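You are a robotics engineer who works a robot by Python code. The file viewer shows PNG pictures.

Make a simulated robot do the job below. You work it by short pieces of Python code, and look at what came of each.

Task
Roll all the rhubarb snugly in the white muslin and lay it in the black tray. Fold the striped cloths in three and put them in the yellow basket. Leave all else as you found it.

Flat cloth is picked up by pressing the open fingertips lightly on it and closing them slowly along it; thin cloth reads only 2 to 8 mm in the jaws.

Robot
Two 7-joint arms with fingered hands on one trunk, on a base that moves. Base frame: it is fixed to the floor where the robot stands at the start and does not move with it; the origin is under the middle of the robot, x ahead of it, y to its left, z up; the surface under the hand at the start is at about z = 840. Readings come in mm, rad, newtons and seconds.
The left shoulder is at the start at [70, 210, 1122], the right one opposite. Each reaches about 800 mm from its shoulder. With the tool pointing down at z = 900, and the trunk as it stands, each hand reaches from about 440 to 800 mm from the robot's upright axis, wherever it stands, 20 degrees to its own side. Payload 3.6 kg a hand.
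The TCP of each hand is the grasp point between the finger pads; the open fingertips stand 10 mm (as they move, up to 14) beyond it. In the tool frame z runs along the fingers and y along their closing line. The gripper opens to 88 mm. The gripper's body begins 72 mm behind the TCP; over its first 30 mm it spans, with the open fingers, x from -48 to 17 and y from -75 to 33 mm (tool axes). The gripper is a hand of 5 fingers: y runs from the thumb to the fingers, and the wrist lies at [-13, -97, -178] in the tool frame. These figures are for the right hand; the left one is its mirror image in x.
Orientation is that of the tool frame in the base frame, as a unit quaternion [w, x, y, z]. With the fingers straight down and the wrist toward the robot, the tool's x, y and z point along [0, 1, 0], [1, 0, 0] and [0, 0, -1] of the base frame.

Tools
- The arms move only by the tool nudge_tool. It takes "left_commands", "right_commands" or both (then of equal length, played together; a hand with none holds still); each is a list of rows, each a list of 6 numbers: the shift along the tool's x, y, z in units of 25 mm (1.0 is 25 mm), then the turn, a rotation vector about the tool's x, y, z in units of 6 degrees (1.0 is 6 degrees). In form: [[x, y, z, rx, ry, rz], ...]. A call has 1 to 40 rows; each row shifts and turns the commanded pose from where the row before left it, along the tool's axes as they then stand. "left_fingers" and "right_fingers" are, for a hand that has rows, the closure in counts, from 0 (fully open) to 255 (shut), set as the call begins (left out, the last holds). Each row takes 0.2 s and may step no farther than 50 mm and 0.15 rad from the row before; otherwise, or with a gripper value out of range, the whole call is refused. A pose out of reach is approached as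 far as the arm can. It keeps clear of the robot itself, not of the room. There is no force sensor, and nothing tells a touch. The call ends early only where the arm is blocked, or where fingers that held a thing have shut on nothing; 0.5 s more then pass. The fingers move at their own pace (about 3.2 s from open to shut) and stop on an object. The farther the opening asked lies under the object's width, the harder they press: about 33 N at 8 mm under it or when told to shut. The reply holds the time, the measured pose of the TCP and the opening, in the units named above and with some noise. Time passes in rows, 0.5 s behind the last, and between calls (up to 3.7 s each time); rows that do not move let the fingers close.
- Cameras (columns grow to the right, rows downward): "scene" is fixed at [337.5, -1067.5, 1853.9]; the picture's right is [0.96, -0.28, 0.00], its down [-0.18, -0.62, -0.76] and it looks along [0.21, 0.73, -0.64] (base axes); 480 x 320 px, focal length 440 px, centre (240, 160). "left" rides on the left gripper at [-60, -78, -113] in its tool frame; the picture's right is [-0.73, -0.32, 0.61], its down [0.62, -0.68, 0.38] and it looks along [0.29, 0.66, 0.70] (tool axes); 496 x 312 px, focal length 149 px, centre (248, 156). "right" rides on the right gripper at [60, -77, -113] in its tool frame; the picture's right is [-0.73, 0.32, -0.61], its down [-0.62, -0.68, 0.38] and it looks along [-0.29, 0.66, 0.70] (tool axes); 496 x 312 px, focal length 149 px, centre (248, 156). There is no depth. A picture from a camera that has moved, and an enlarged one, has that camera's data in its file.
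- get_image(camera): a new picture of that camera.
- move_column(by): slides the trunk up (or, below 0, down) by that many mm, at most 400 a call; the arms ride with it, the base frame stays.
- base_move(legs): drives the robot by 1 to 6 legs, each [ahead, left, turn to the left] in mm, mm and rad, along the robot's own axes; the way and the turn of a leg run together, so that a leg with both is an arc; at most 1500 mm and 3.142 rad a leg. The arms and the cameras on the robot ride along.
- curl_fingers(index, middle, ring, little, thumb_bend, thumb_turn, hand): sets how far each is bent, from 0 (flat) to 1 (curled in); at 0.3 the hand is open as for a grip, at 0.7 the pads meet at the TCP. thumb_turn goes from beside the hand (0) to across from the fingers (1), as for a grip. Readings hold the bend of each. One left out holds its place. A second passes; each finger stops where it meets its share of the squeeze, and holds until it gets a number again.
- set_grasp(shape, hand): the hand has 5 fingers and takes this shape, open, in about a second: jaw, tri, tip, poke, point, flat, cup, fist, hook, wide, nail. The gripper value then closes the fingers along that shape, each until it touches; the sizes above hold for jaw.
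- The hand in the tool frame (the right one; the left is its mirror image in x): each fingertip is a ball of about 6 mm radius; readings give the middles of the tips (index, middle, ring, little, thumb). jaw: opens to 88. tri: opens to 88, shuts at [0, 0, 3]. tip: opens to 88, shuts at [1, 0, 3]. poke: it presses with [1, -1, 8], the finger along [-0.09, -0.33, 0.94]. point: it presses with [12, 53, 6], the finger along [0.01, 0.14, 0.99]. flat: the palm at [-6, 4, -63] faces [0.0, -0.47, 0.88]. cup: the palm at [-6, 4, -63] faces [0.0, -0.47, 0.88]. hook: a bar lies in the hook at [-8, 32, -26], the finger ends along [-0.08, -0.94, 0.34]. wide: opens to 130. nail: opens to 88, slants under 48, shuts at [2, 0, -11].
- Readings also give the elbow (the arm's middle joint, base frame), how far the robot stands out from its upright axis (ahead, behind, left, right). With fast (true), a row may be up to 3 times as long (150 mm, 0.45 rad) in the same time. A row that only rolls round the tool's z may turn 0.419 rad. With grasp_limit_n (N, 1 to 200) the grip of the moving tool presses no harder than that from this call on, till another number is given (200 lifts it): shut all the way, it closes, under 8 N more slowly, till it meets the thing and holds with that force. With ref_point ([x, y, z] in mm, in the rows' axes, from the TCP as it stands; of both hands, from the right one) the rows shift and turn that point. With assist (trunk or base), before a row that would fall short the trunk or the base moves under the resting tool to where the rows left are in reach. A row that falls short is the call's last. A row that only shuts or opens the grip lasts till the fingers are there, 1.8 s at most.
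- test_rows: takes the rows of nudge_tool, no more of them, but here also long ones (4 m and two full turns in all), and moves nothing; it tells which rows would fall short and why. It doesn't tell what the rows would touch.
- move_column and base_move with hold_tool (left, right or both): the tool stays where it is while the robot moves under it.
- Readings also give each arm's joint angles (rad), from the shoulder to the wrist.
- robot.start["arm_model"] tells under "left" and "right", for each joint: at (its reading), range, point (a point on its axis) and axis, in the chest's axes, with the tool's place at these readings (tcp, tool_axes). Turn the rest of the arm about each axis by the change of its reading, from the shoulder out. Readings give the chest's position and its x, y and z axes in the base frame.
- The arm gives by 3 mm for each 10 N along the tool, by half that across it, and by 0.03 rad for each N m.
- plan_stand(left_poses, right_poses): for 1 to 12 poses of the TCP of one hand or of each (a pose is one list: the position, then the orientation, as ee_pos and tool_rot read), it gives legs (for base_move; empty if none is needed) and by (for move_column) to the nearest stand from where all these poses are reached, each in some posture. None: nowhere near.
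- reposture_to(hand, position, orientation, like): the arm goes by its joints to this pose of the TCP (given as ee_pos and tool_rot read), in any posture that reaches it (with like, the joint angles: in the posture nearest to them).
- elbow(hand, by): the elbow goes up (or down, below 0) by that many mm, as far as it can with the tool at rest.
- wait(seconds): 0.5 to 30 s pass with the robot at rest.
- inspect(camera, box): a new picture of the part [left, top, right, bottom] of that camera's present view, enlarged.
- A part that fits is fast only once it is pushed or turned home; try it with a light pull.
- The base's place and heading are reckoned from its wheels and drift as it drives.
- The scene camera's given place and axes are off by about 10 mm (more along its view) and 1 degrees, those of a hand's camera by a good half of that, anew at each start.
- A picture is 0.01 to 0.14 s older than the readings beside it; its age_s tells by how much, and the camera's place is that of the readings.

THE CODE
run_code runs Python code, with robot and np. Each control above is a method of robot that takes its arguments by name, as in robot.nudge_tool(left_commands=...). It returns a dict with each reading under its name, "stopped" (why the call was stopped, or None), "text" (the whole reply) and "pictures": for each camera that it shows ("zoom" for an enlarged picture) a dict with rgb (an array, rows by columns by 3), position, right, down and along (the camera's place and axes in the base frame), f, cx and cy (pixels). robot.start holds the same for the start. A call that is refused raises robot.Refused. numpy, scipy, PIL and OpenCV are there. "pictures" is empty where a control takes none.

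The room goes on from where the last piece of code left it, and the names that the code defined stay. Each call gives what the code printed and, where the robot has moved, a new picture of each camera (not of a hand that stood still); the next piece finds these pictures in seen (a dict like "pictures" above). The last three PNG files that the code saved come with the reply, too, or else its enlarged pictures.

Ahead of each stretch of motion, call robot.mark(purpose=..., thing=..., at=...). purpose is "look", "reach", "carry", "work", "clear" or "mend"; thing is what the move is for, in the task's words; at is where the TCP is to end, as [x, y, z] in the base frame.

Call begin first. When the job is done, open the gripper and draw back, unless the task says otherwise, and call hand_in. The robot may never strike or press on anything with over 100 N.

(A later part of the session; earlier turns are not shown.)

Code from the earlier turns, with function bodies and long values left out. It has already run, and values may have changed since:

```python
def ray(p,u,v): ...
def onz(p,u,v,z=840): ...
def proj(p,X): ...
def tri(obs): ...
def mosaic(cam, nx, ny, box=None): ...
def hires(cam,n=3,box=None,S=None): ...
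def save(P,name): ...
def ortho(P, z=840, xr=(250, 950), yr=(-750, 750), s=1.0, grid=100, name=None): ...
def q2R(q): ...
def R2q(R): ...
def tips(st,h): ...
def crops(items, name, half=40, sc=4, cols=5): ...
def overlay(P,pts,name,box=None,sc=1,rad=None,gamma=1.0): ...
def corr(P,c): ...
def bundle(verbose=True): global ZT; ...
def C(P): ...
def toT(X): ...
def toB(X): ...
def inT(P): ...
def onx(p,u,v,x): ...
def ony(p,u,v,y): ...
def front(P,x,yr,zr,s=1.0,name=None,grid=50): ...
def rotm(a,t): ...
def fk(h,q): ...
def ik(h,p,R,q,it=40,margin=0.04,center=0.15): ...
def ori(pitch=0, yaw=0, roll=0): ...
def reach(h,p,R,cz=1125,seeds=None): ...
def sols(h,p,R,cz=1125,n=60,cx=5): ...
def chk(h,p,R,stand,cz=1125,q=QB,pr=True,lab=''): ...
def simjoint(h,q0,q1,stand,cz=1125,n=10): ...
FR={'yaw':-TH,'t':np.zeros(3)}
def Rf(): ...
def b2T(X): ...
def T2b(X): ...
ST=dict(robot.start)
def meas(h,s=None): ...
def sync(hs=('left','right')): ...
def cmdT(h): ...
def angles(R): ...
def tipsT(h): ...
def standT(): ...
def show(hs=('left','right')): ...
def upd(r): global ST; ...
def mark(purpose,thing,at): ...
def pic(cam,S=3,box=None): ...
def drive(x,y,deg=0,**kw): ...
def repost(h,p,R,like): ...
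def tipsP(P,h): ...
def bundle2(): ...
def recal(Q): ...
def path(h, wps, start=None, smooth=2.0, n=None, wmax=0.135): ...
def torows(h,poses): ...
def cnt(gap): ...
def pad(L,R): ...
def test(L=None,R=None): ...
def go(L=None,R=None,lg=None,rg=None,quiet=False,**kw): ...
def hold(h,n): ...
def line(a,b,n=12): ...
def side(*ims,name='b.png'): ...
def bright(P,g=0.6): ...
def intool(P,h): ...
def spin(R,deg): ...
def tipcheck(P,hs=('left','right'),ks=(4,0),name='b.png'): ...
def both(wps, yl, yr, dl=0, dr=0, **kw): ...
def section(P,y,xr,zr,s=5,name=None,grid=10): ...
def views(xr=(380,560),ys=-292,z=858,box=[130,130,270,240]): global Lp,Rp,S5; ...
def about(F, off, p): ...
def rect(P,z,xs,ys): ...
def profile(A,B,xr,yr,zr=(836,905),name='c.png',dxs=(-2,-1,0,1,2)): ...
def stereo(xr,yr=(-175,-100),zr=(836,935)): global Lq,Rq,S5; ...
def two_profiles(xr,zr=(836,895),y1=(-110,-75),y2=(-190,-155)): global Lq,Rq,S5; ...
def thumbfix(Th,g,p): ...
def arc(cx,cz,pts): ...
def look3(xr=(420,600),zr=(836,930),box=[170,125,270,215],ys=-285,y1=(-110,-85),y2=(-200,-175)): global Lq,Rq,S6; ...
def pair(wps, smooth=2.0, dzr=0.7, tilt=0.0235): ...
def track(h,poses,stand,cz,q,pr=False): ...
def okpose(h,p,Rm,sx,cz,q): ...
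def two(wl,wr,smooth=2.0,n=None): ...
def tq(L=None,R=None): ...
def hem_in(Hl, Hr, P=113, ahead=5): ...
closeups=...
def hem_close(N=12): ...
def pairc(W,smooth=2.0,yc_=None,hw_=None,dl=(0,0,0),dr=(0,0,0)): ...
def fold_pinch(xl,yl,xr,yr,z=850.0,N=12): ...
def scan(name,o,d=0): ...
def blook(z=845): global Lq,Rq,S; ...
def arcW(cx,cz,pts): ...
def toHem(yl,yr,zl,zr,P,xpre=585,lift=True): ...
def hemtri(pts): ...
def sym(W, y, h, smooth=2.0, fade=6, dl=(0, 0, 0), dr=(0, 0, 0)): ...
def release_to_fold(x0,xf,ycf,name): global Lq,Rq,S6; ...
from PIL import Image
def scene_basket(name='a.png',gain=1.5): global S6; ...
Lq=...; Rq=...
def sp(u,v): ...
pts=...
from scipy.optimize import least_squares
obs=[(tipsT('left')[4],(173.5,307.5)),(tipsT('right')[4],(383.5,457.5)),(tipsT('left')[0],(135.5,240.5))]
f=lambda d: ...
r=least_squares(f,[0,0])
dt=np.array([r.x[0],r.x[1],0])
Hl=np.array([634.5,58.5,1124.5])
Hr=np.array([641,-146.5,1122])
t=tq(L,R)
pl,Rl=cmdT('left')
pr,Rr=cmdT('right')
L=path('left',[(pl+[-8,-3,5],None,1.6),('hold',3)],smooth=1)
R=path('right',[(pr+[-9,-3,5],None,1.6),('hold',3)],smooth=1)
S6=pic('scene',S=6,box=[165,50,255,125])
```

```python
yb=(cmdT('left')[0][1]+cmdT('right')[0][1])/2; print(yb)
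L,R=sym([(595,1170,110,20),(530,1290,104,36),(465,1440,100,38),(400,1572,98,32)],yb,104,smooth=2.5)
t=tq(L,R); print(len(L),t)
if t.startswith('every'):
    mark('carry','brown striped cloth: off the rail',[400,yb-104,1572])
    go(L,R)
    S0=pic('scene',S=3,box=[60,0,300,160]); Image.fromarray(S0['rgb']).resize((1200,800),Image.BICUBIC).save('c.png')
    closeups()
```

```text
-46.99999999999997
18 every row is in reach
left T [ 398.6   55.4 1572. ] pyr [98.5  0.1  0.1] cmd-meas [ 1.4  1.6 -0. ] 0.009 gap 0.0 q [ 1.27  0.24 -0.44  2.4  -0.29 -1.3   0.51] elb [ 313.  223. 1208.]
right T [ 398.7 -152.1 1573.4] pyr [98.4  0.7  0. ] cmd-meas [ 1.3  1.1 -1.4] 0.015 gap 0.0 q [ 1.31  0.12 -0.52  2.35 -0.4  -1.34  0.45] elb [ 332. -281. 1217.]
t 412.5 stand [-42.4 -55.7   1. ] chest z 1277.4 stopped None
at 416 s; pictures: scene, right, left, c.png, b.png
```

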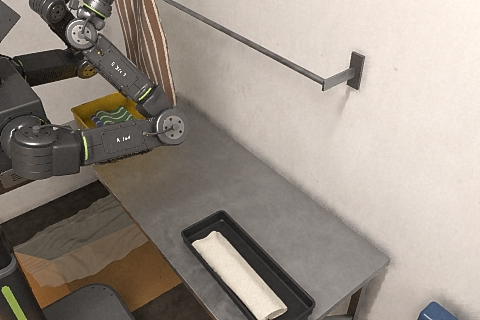

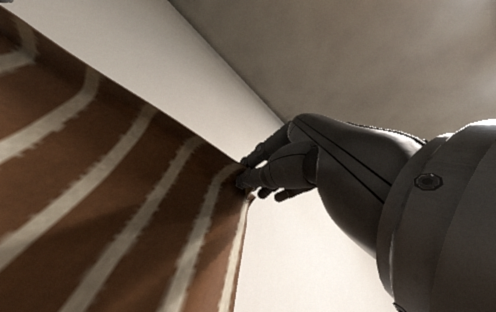

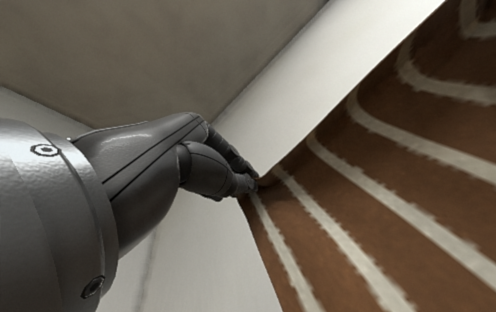

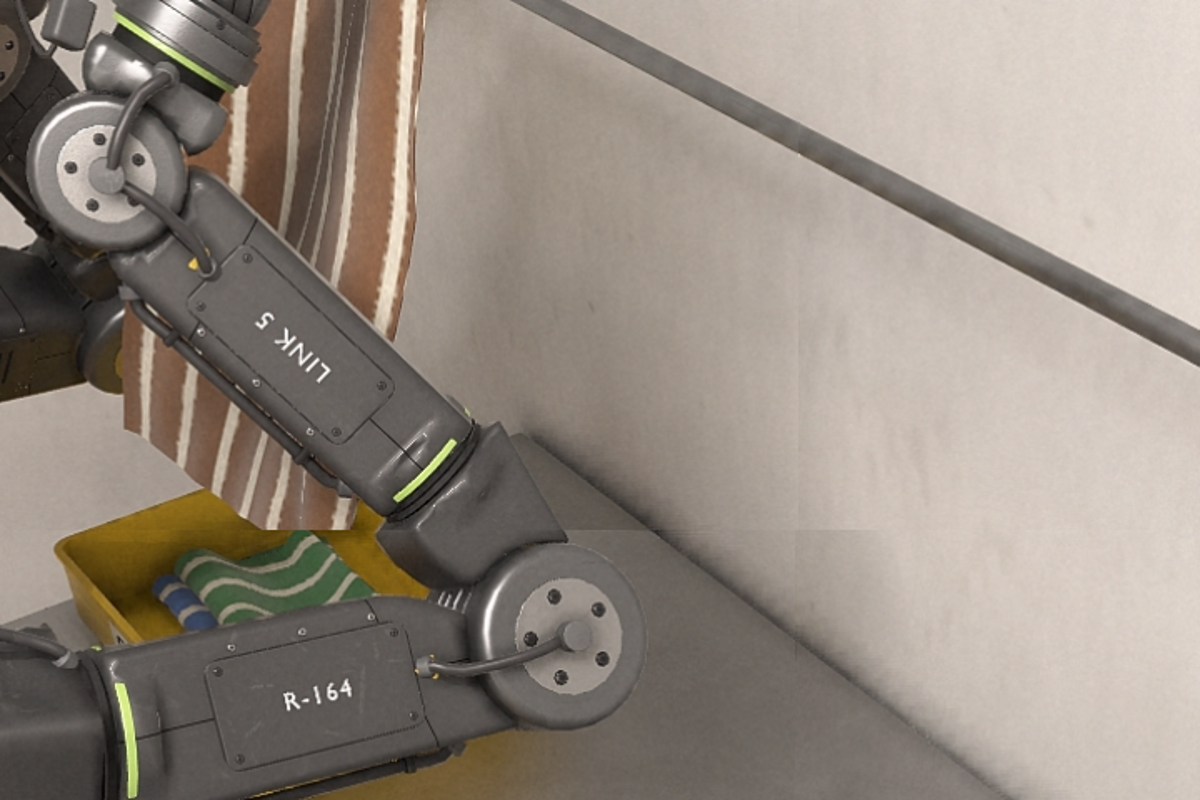

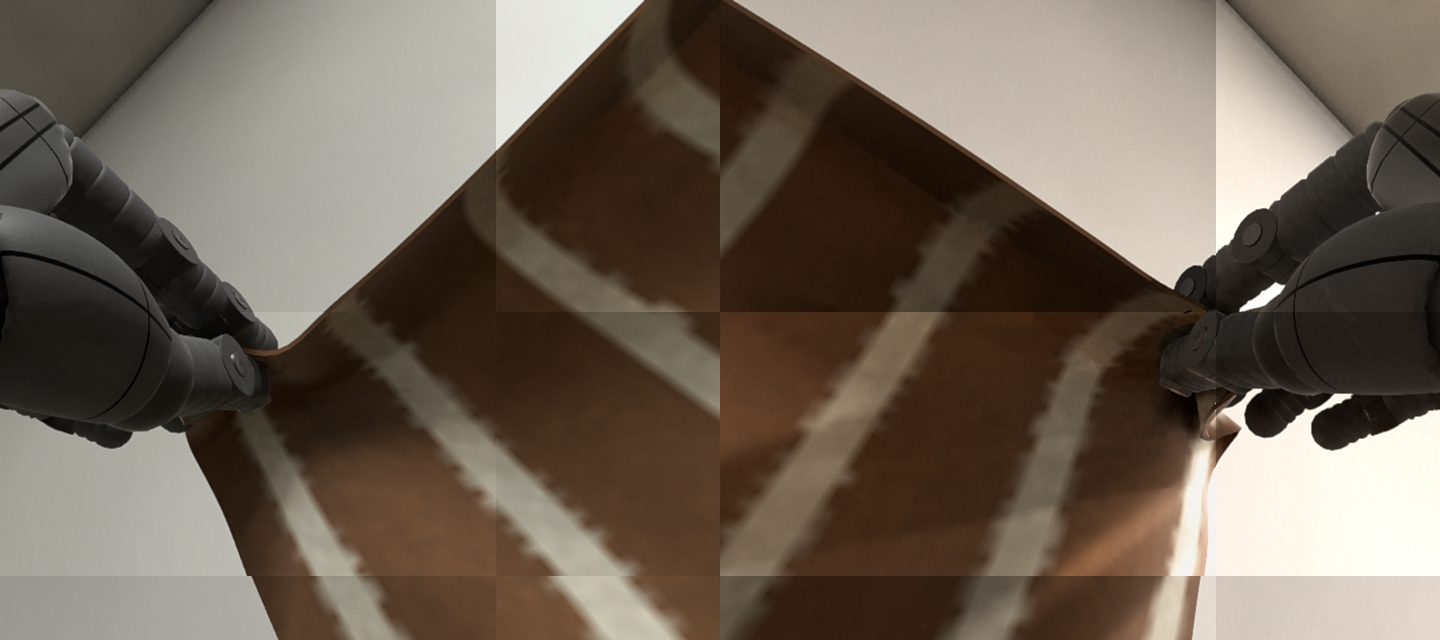

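```python
S6=pic('scene',S=5,box=[90,0,190,130]); Image.fromarray(S6['rgb']).resize((1000,1300),Image.BICUBIC).save('c.png')
Lq=pic('left',S=2); Rq=pic('right',S=2)
side(Image.fromarray(Lq['rgb']),Image.fromarray(Rq['rgb']),name='b.png')
print(S6['rgb'].shape)
```

```text
(650, 500, 3)
at 417 s; pictures: c.png, b.png
```

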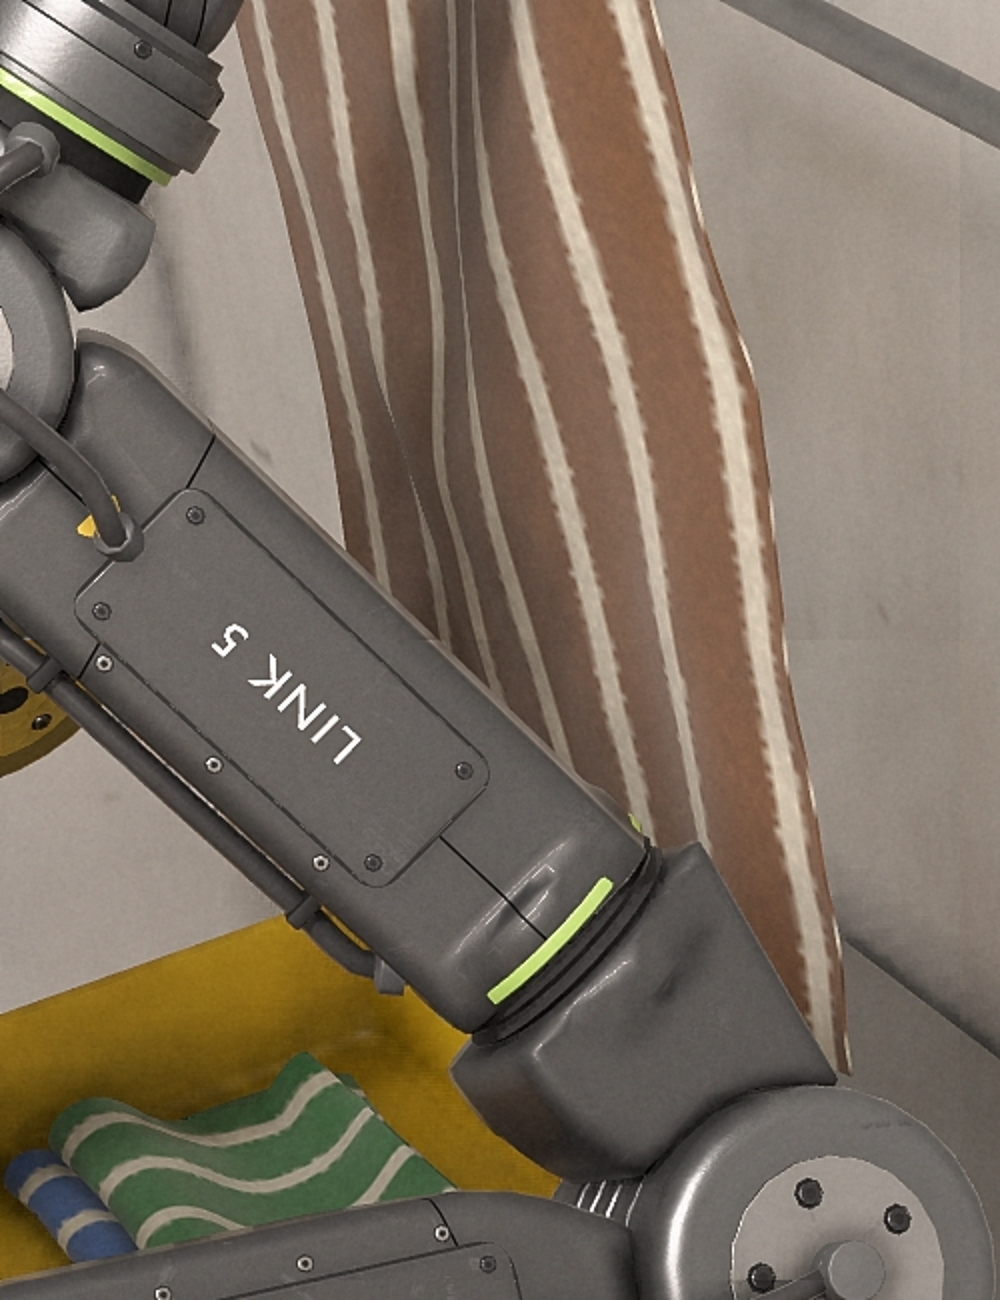

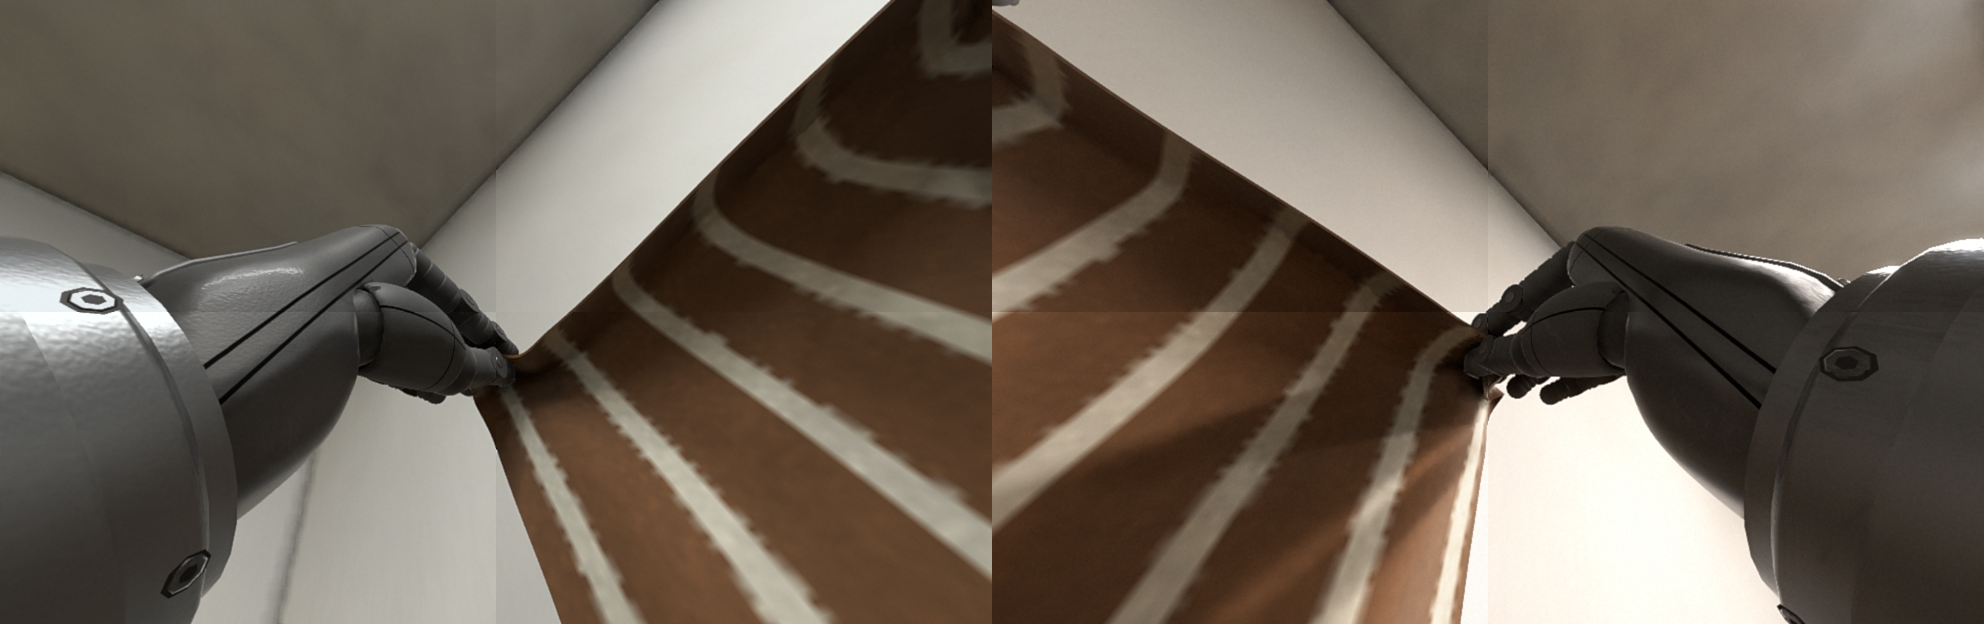

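```python
print(ony(S6,425,537,-172).round(0), ony(S6,425,537,-160).round(0))
yc=-68; hw=105
L,R=sym([(458,1450,104,34),(470,1345,104,30),(458,1290,102,16)],yc,hw,smooth=2.5)
t=tq(L,R); print(len(L),t)
if t.startswith('every'):
    mark('carry','brown striped cloth: down to the table',[458,yc-hw,1290])
    go(L,R)
    hist=[]
    for i in range(3):
        S6=pic('scene',S=3,box=[110,60,270,230]); hist.append(Image.fromarray(S6['rgb']))
    side(*hist,name='c.png')
```

```text
[ 438. -172. 1180.] [ 444. -160. 1171.]
14 every row is in reach
left T [ 457.3   35.5 1292.4] pyr [102.4  -0.    0.1] cmd-meas [ 0.7  1.5 -2.4] 0.008 gap 0.0 q [ 0.29  0.34 -0.61  2.27 -1.62 -0.67  1.54] elb [126. 245. 997.]
right T [ 457.3 -174.2 1292.8] pyr [102.4   0.2   0.1] cmd-meas [ 0.7  1.2 -2.8] 0.008 gap 0.0 q [ 0.19  0.23 -0.47  2.3  -1.67 -0.5   1.51] elb [ 111. -320.  980.]
t 420.6 stand [-49.4 -55.9   1.3] chest z 1277.1 stopped None
at 421 s; pictures: scene, right, left, c.png
```

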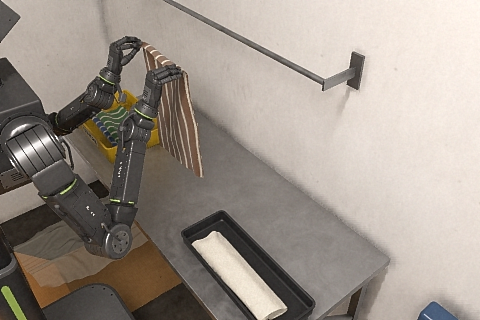

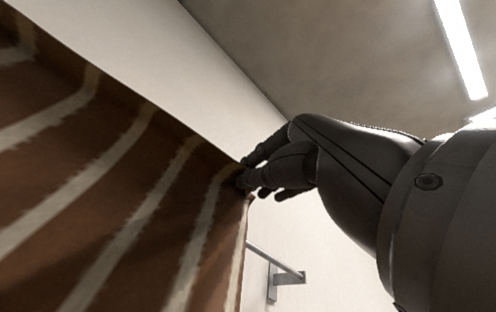

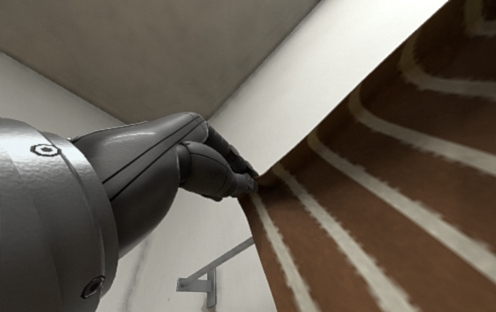

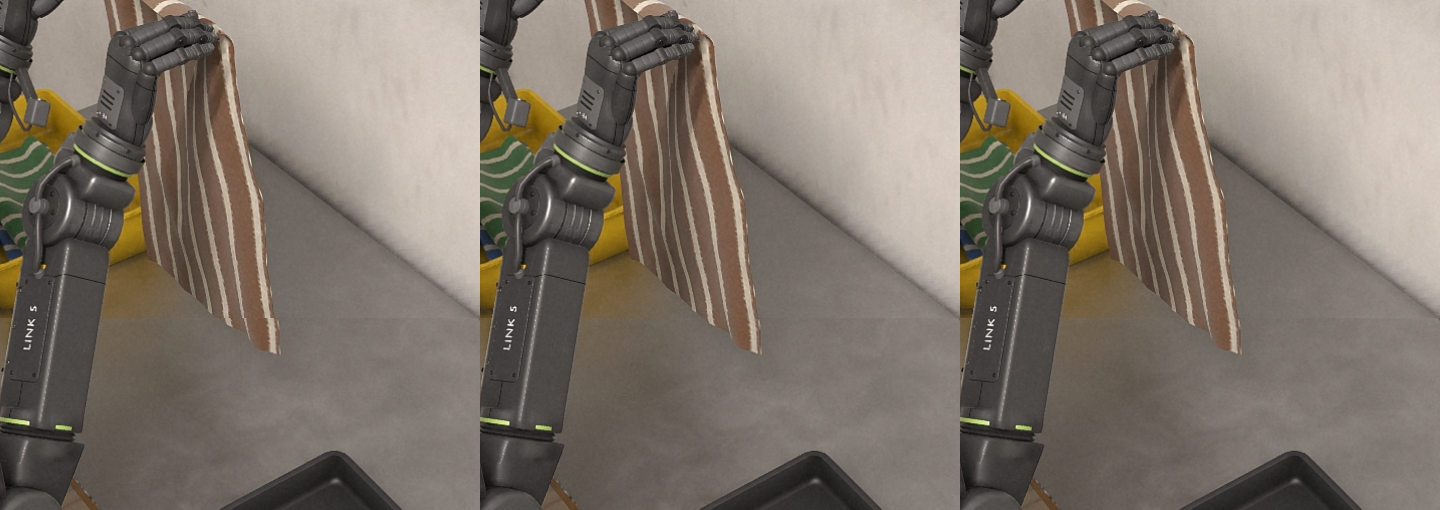

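```python
S6=pic('scene',S=6,box=[140,110,220,190]); Image.fromarray(S6['rgb']).resize((960,960),Image.BICUBIC).save('c.png')
S3=pic('scene',S=3,box=[110,60,270,230])
for y in (-180,-190,-200): print('R',ony(S3,281,354,y).round(0))
for y in (40,50,60): print('L',ony(S3,148,258,y).round(0))
print(standT(), ST.get('base_pose'), [k for k in ST])
```

```text
R [ 508. -180.  875.]
R [ 502. -190.  885.]
R [ 496. -200.  896.]
L [469.  40. 898.]
L [473.  50. 889.]
L [478.  60. 881.]
[-49.36953373 -55.89425731   1.33177369] None ['stopped', 'text', 't', 'left_ee_pos', 'left_tool_rot', 'left_finger_gap', 'left_shape', 'left_bend', 'left_fingertips', 'left_joint angles', 'left_elbow', 'right_ee_pos', 'right_tool_rot', 'right_finger_gap', 'right_shape', 'right_bend', 'right_fingertips', 'right_joint angles', 'right_elbow', 'trunk travel left (down, up)', 'robot x, y, heading', 'stands out', 'chest position', 'chest axes', 'pictures', 'arm_model', "left joints allow a turn about the tool's z of", "right joints allow a turn about the tool's z of", 'right hand out of reach, approached as far as the arm can']
at 421 s; pictures: c.png
```

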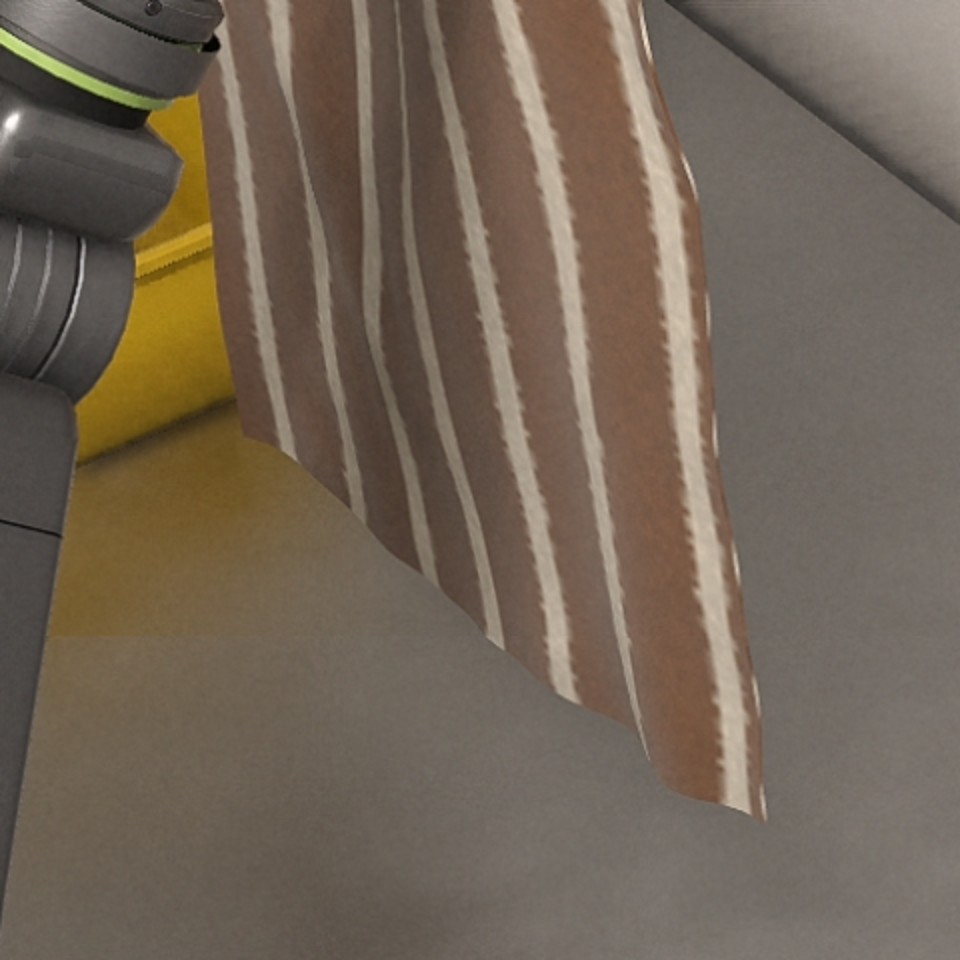

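```python
L,R=sym([(454,1262,102,6),(454,1241,102,8),(526,1162,92,16)],yc,hw,smooth=2.5)
t=tq(L,R); print(len(L),t)
if t.startswith('every'):
    mark('work','brown striped cloth: lay the far third on the table',[526,yc-hw,1162])
    go(L,R)
    S6=pic('scene',S=6,box=[135,100,235,200]); Image.fromarray(S6['rgb']).resize((1000,1000),Image.BICUBIC).save('c.png')
    ortho(S6,841,(400,640),(-240,100),s=3,grid=20,name='a.png')
```

```text
17 every row is in reach
left T [ 525.    36.1 1163.9] pyr [92.2 -0.3 -0.1] cmd-meas [ 1.   0.9 -1.9] 0.006 gap 0.0 q [ 0.29  0.37 -0.69  1.91 -1.78 -0.78  1.89] elb [122. 253. 998.]
right T [ 524.8 -173.3 1164.5] pyr [92.2  0.1  0. ] cmd-meas [ 1.2  0.3 -2.5] 0.004 gap 0.0 q [ 0.19  0.32 -0.56  1.96 -1.86 -0.67  1.88] elb [ 111. -343.  986.]
t 425.0 stand [-49.3 -56.1   1.3] chest z 1277.1 stopped None
at 426 s; pictures: scene, right, left, c.png, a.png
```

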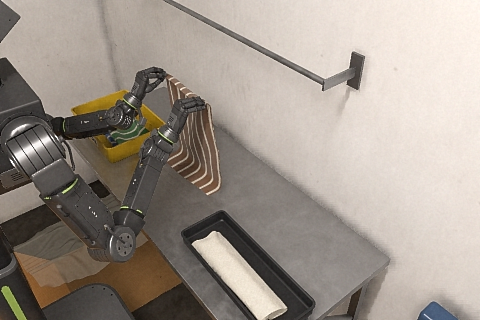

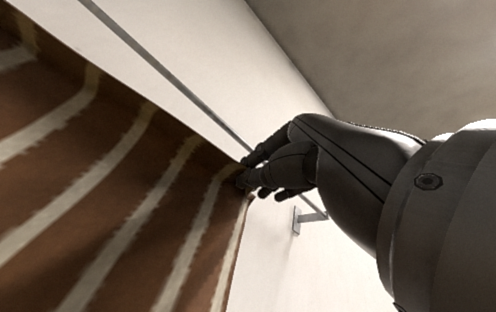

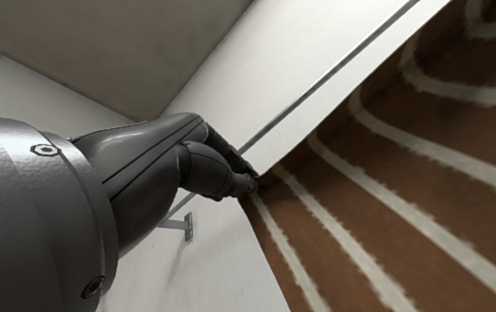

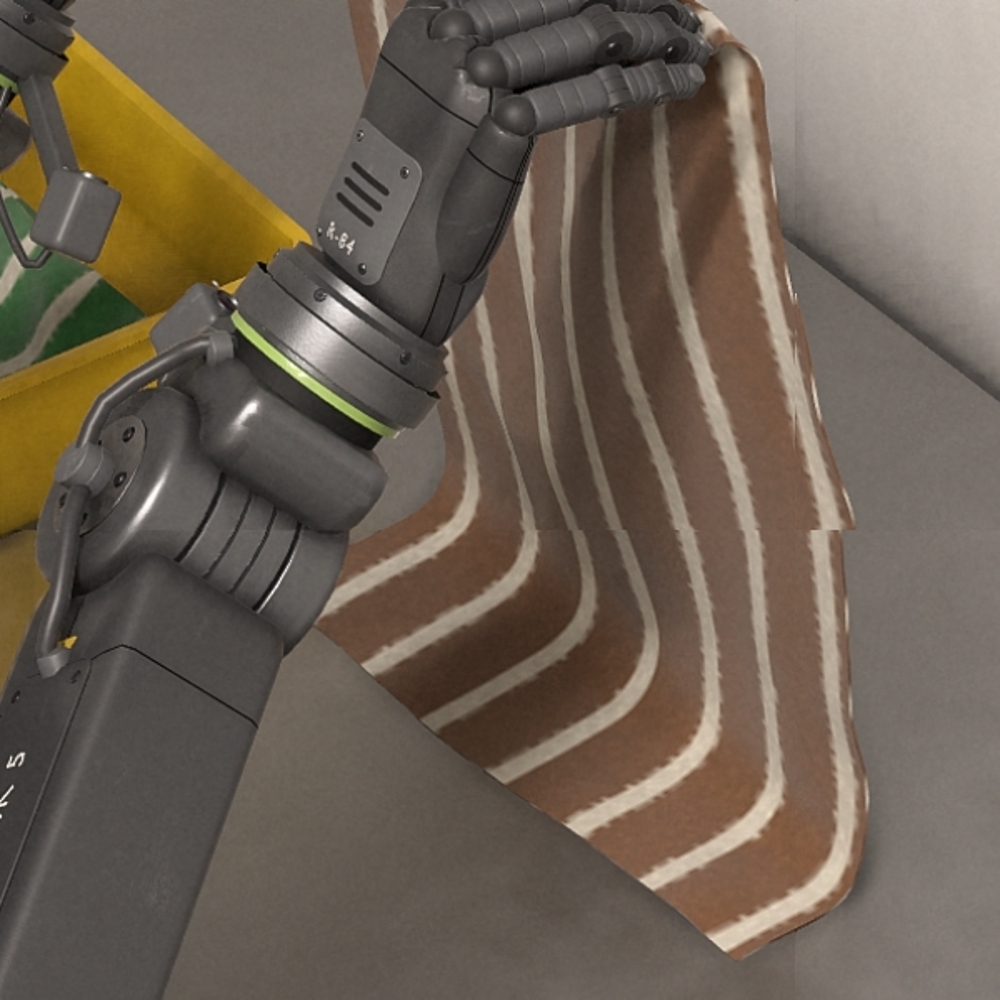

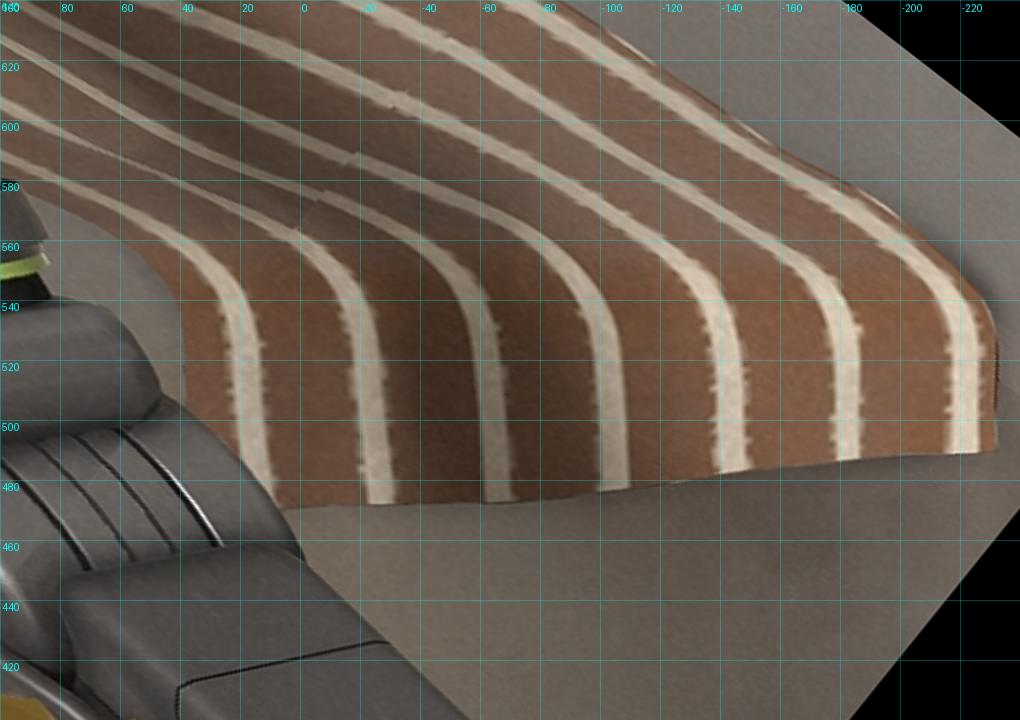

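```python
S6=pic('scene',S=6,box=[135,100,235,200])
ortho(S6,841,(440,600),(-250,70),s=4,grid=20,name='a.png')
Sx=pic('scene',S=6,box=[130,55,220,125]); tipcheck(Sx,ks=(3,2))
```

```text
left 3 158.2 103.0
left 2 185.9 107.1
right 3 449.3 318.8
right 2 452.9 303.1
at 426 s; pictures: a.png, b.png
```

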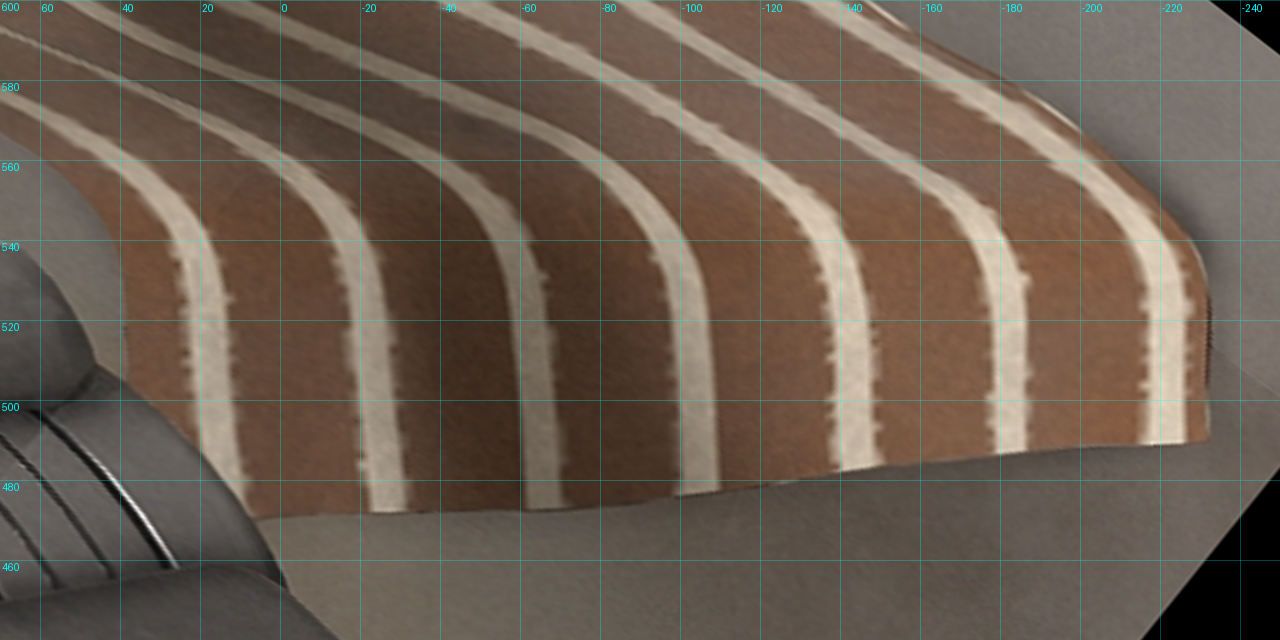

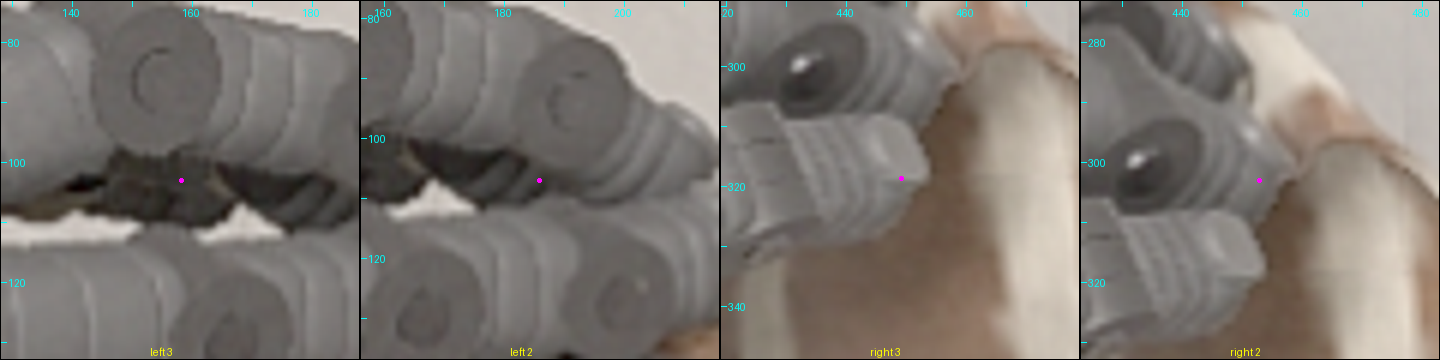

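```python
def symf(W,org,ang,h,smooth=2.0,fade=6,start=None):
    # W: (u,z,pitch,v[,side]) along the direction ang from org; the hands keep h to each side
    (pl,Rl),(pr,Rr)=start or (cmdT('left'),cmdT('right')); m=(pl+pr)/2
    a=np.radians(ang); U=np.array([np.cos(a),np.sin(a),0]); V=np.array([-np.sin(a),np.cos(a),0]); O=np.array([org[0],org[1],0.])
    M=path('left',[w if isinstance(w[0],str) else (O+w[0]*U+(w[4] if len(w)>4 else 0)*V+[0,0,w[1]],ori(w[2],ang),w[3]) for w in W],start=(m,Rl),smooth=smooth)
    L=[];R=[]; f0=min(fade,len(M))
    for k,(p,Rm) in enumerate(M):
        f=min(1,(k+1)/f0); f=f*f*(3-2*f)
        L.append((p+(1-f)*(pl-m)+f*h*V,Rm)); R.append((p+(1-f)*(pr-m)-f*h*V,Rm))
    return L,R
org=(479,-97); ang=3.5
W=[(100,1121,80,16),('hold',1),(-1,1017,64,22),(-41,1000,58,22),(-85,932,50,22),(-113,886,45,18),(-128,864,42,12)]
L,R=symf(W,org,ang,hw,smooth=1.5,fade=5)
print(len(L),tq(L,R)); print(L[-1][0].round(),R[-1][0].round())
```

```text
25 every row is in reach
[345.  -0. 864.] [ 358. -210.  864.]
at 426 s; pictures: scene
```

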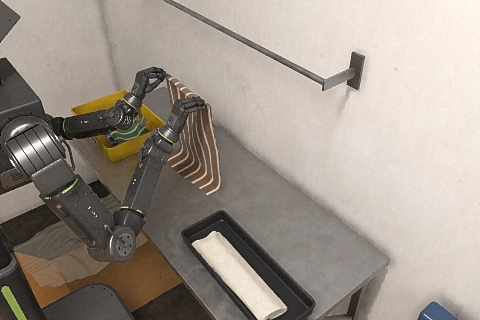

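```python
mark('work','brown striped cloth: first fold',R[-1][0])
go(L,R)
Lq=pic('left',S=4); Rq=pic('right',S=4)
S6=pic('scene',S=4,box=[80,90,300,250]); Image.fromarray(S6['rgb']).save('c.png')
side(Image.fromarray(ortho(Lq,846,(320,660),(-270,70),s=2,grid=20)),Image.fromarray(ortho(Rq,846,(320,660),(-270,70),s=2,grid=20)),name='b.png')
ortho(S6,846,(320,660),(-270,70),s=2.5,grid=20,name='a.png');
```

```text
left T [344.7  -1.9 866.2] pyr [42.3  3.3  0.1] cmd-meas [ 0.1  1.9 -2.2] 0.007 gap 0.0 q [-0.25  0.35 -0.88  1.92 -1.4  -0.96  1.56] elb [-37. 239. 981.]
right T [ 356.5 -211.6  867.4] pyr [42.1  3.4  0. ] cmd-meas [ 1.1  1.9 -3.4] 0.003 gap 0.0 q [-0.48  0.44 -0.47  2.04 -1.37 -0.55  1.58] elb [ -80. -384. 1009.]
t 431.7 stand [-49.5 -55.6   1. ] chest z 1277.3 stopped None
at 432 s; pictures: scene, right, left, c.png, b.png, a.png
```

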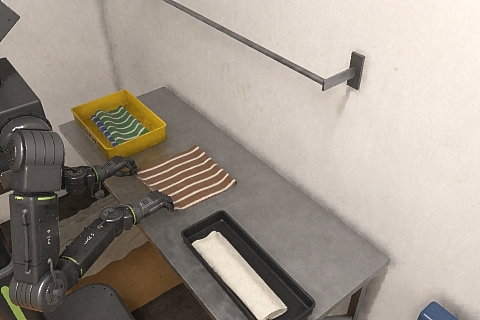

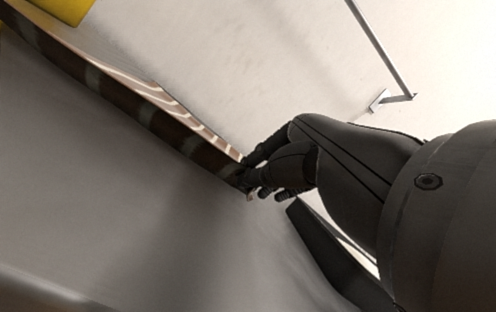

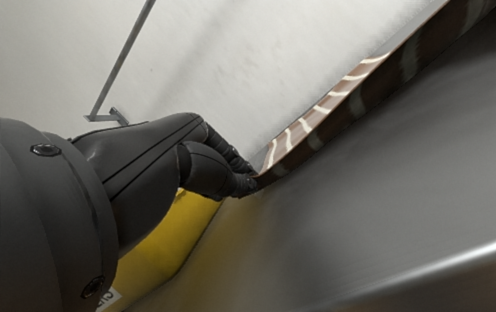

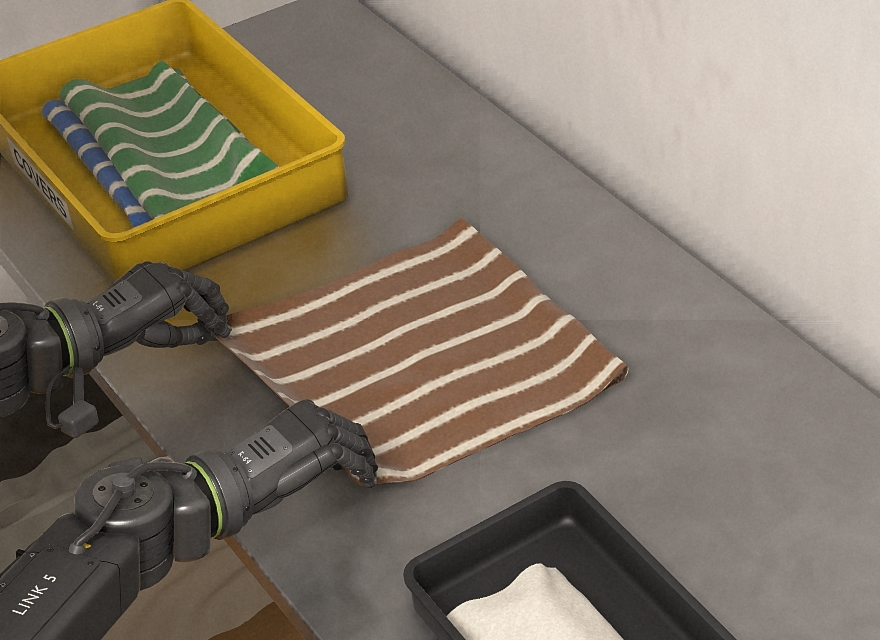

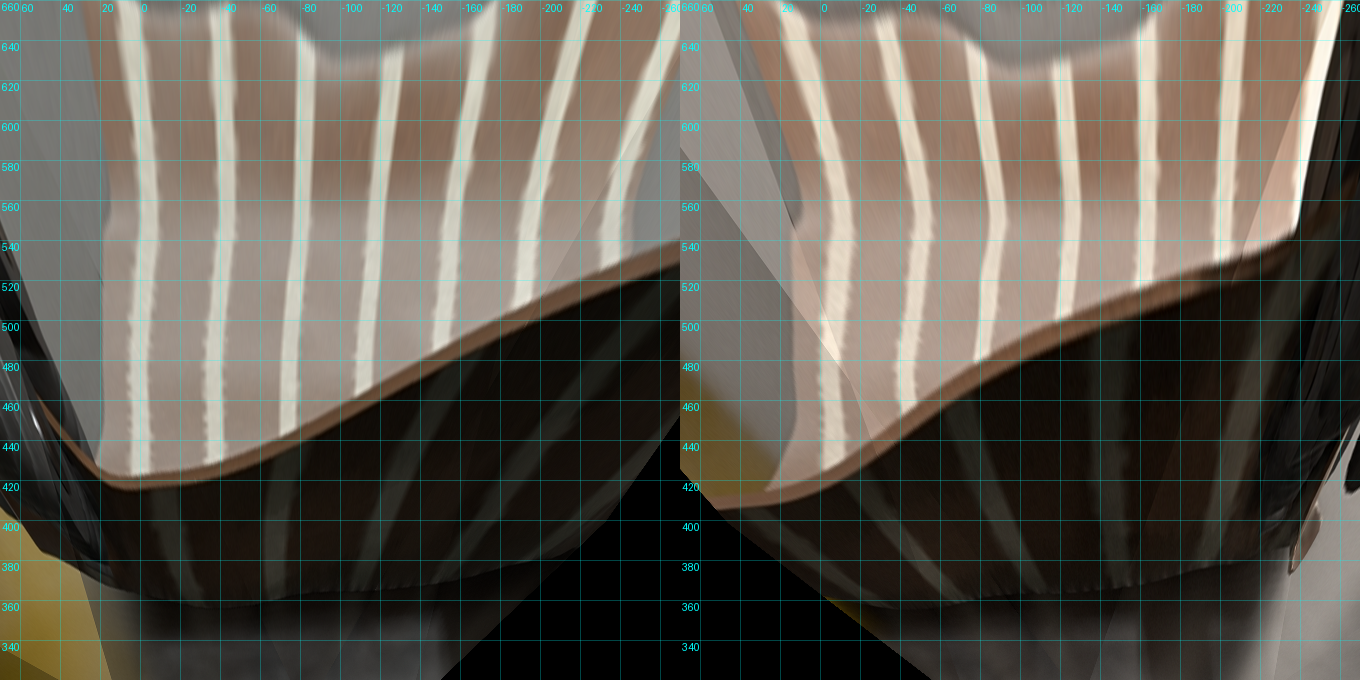

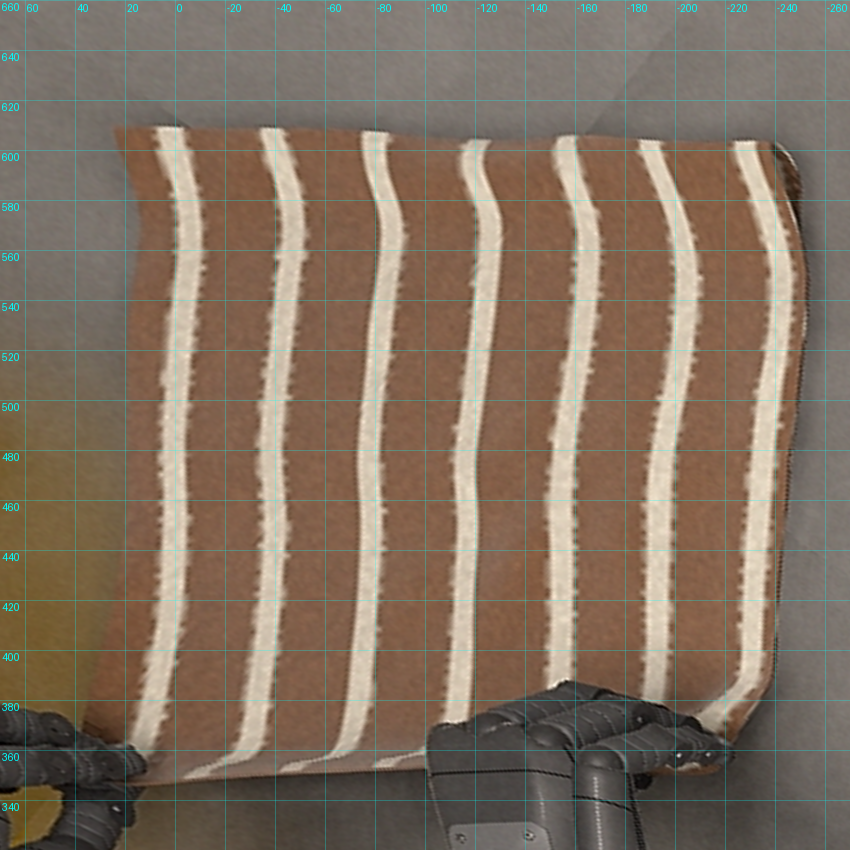

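```python
S6=pic('scene',S=6,box=[165,165,245,218]); im=np.clip(S6['rgb']/255.*1.5,0,1)**0.85
Image.fromarray((im*255).astype(np.uint8)).resize((1440,954),Image.BICUBIC).save('c.png')
o=ortho(S6,842,(380,630),(-280,-190),s=5,grid=20); Image.fromarray(np.clip(o*1.4,0,255).astype(np.uint8)).rotate(-90,expand=True).save('a.png')
S7=pic('scene',S=6,box=[130,135,210,180]); im=np.clip(S7['rgb']/255.*1.5,0,1)**0.85
Image.fromarray((im*255).astype(np.uint8)).resize((1440,810),Image.BICUBIC).save('b.png')
```

```text
at 432 s; pictures: c.png, a.png, b.png
```

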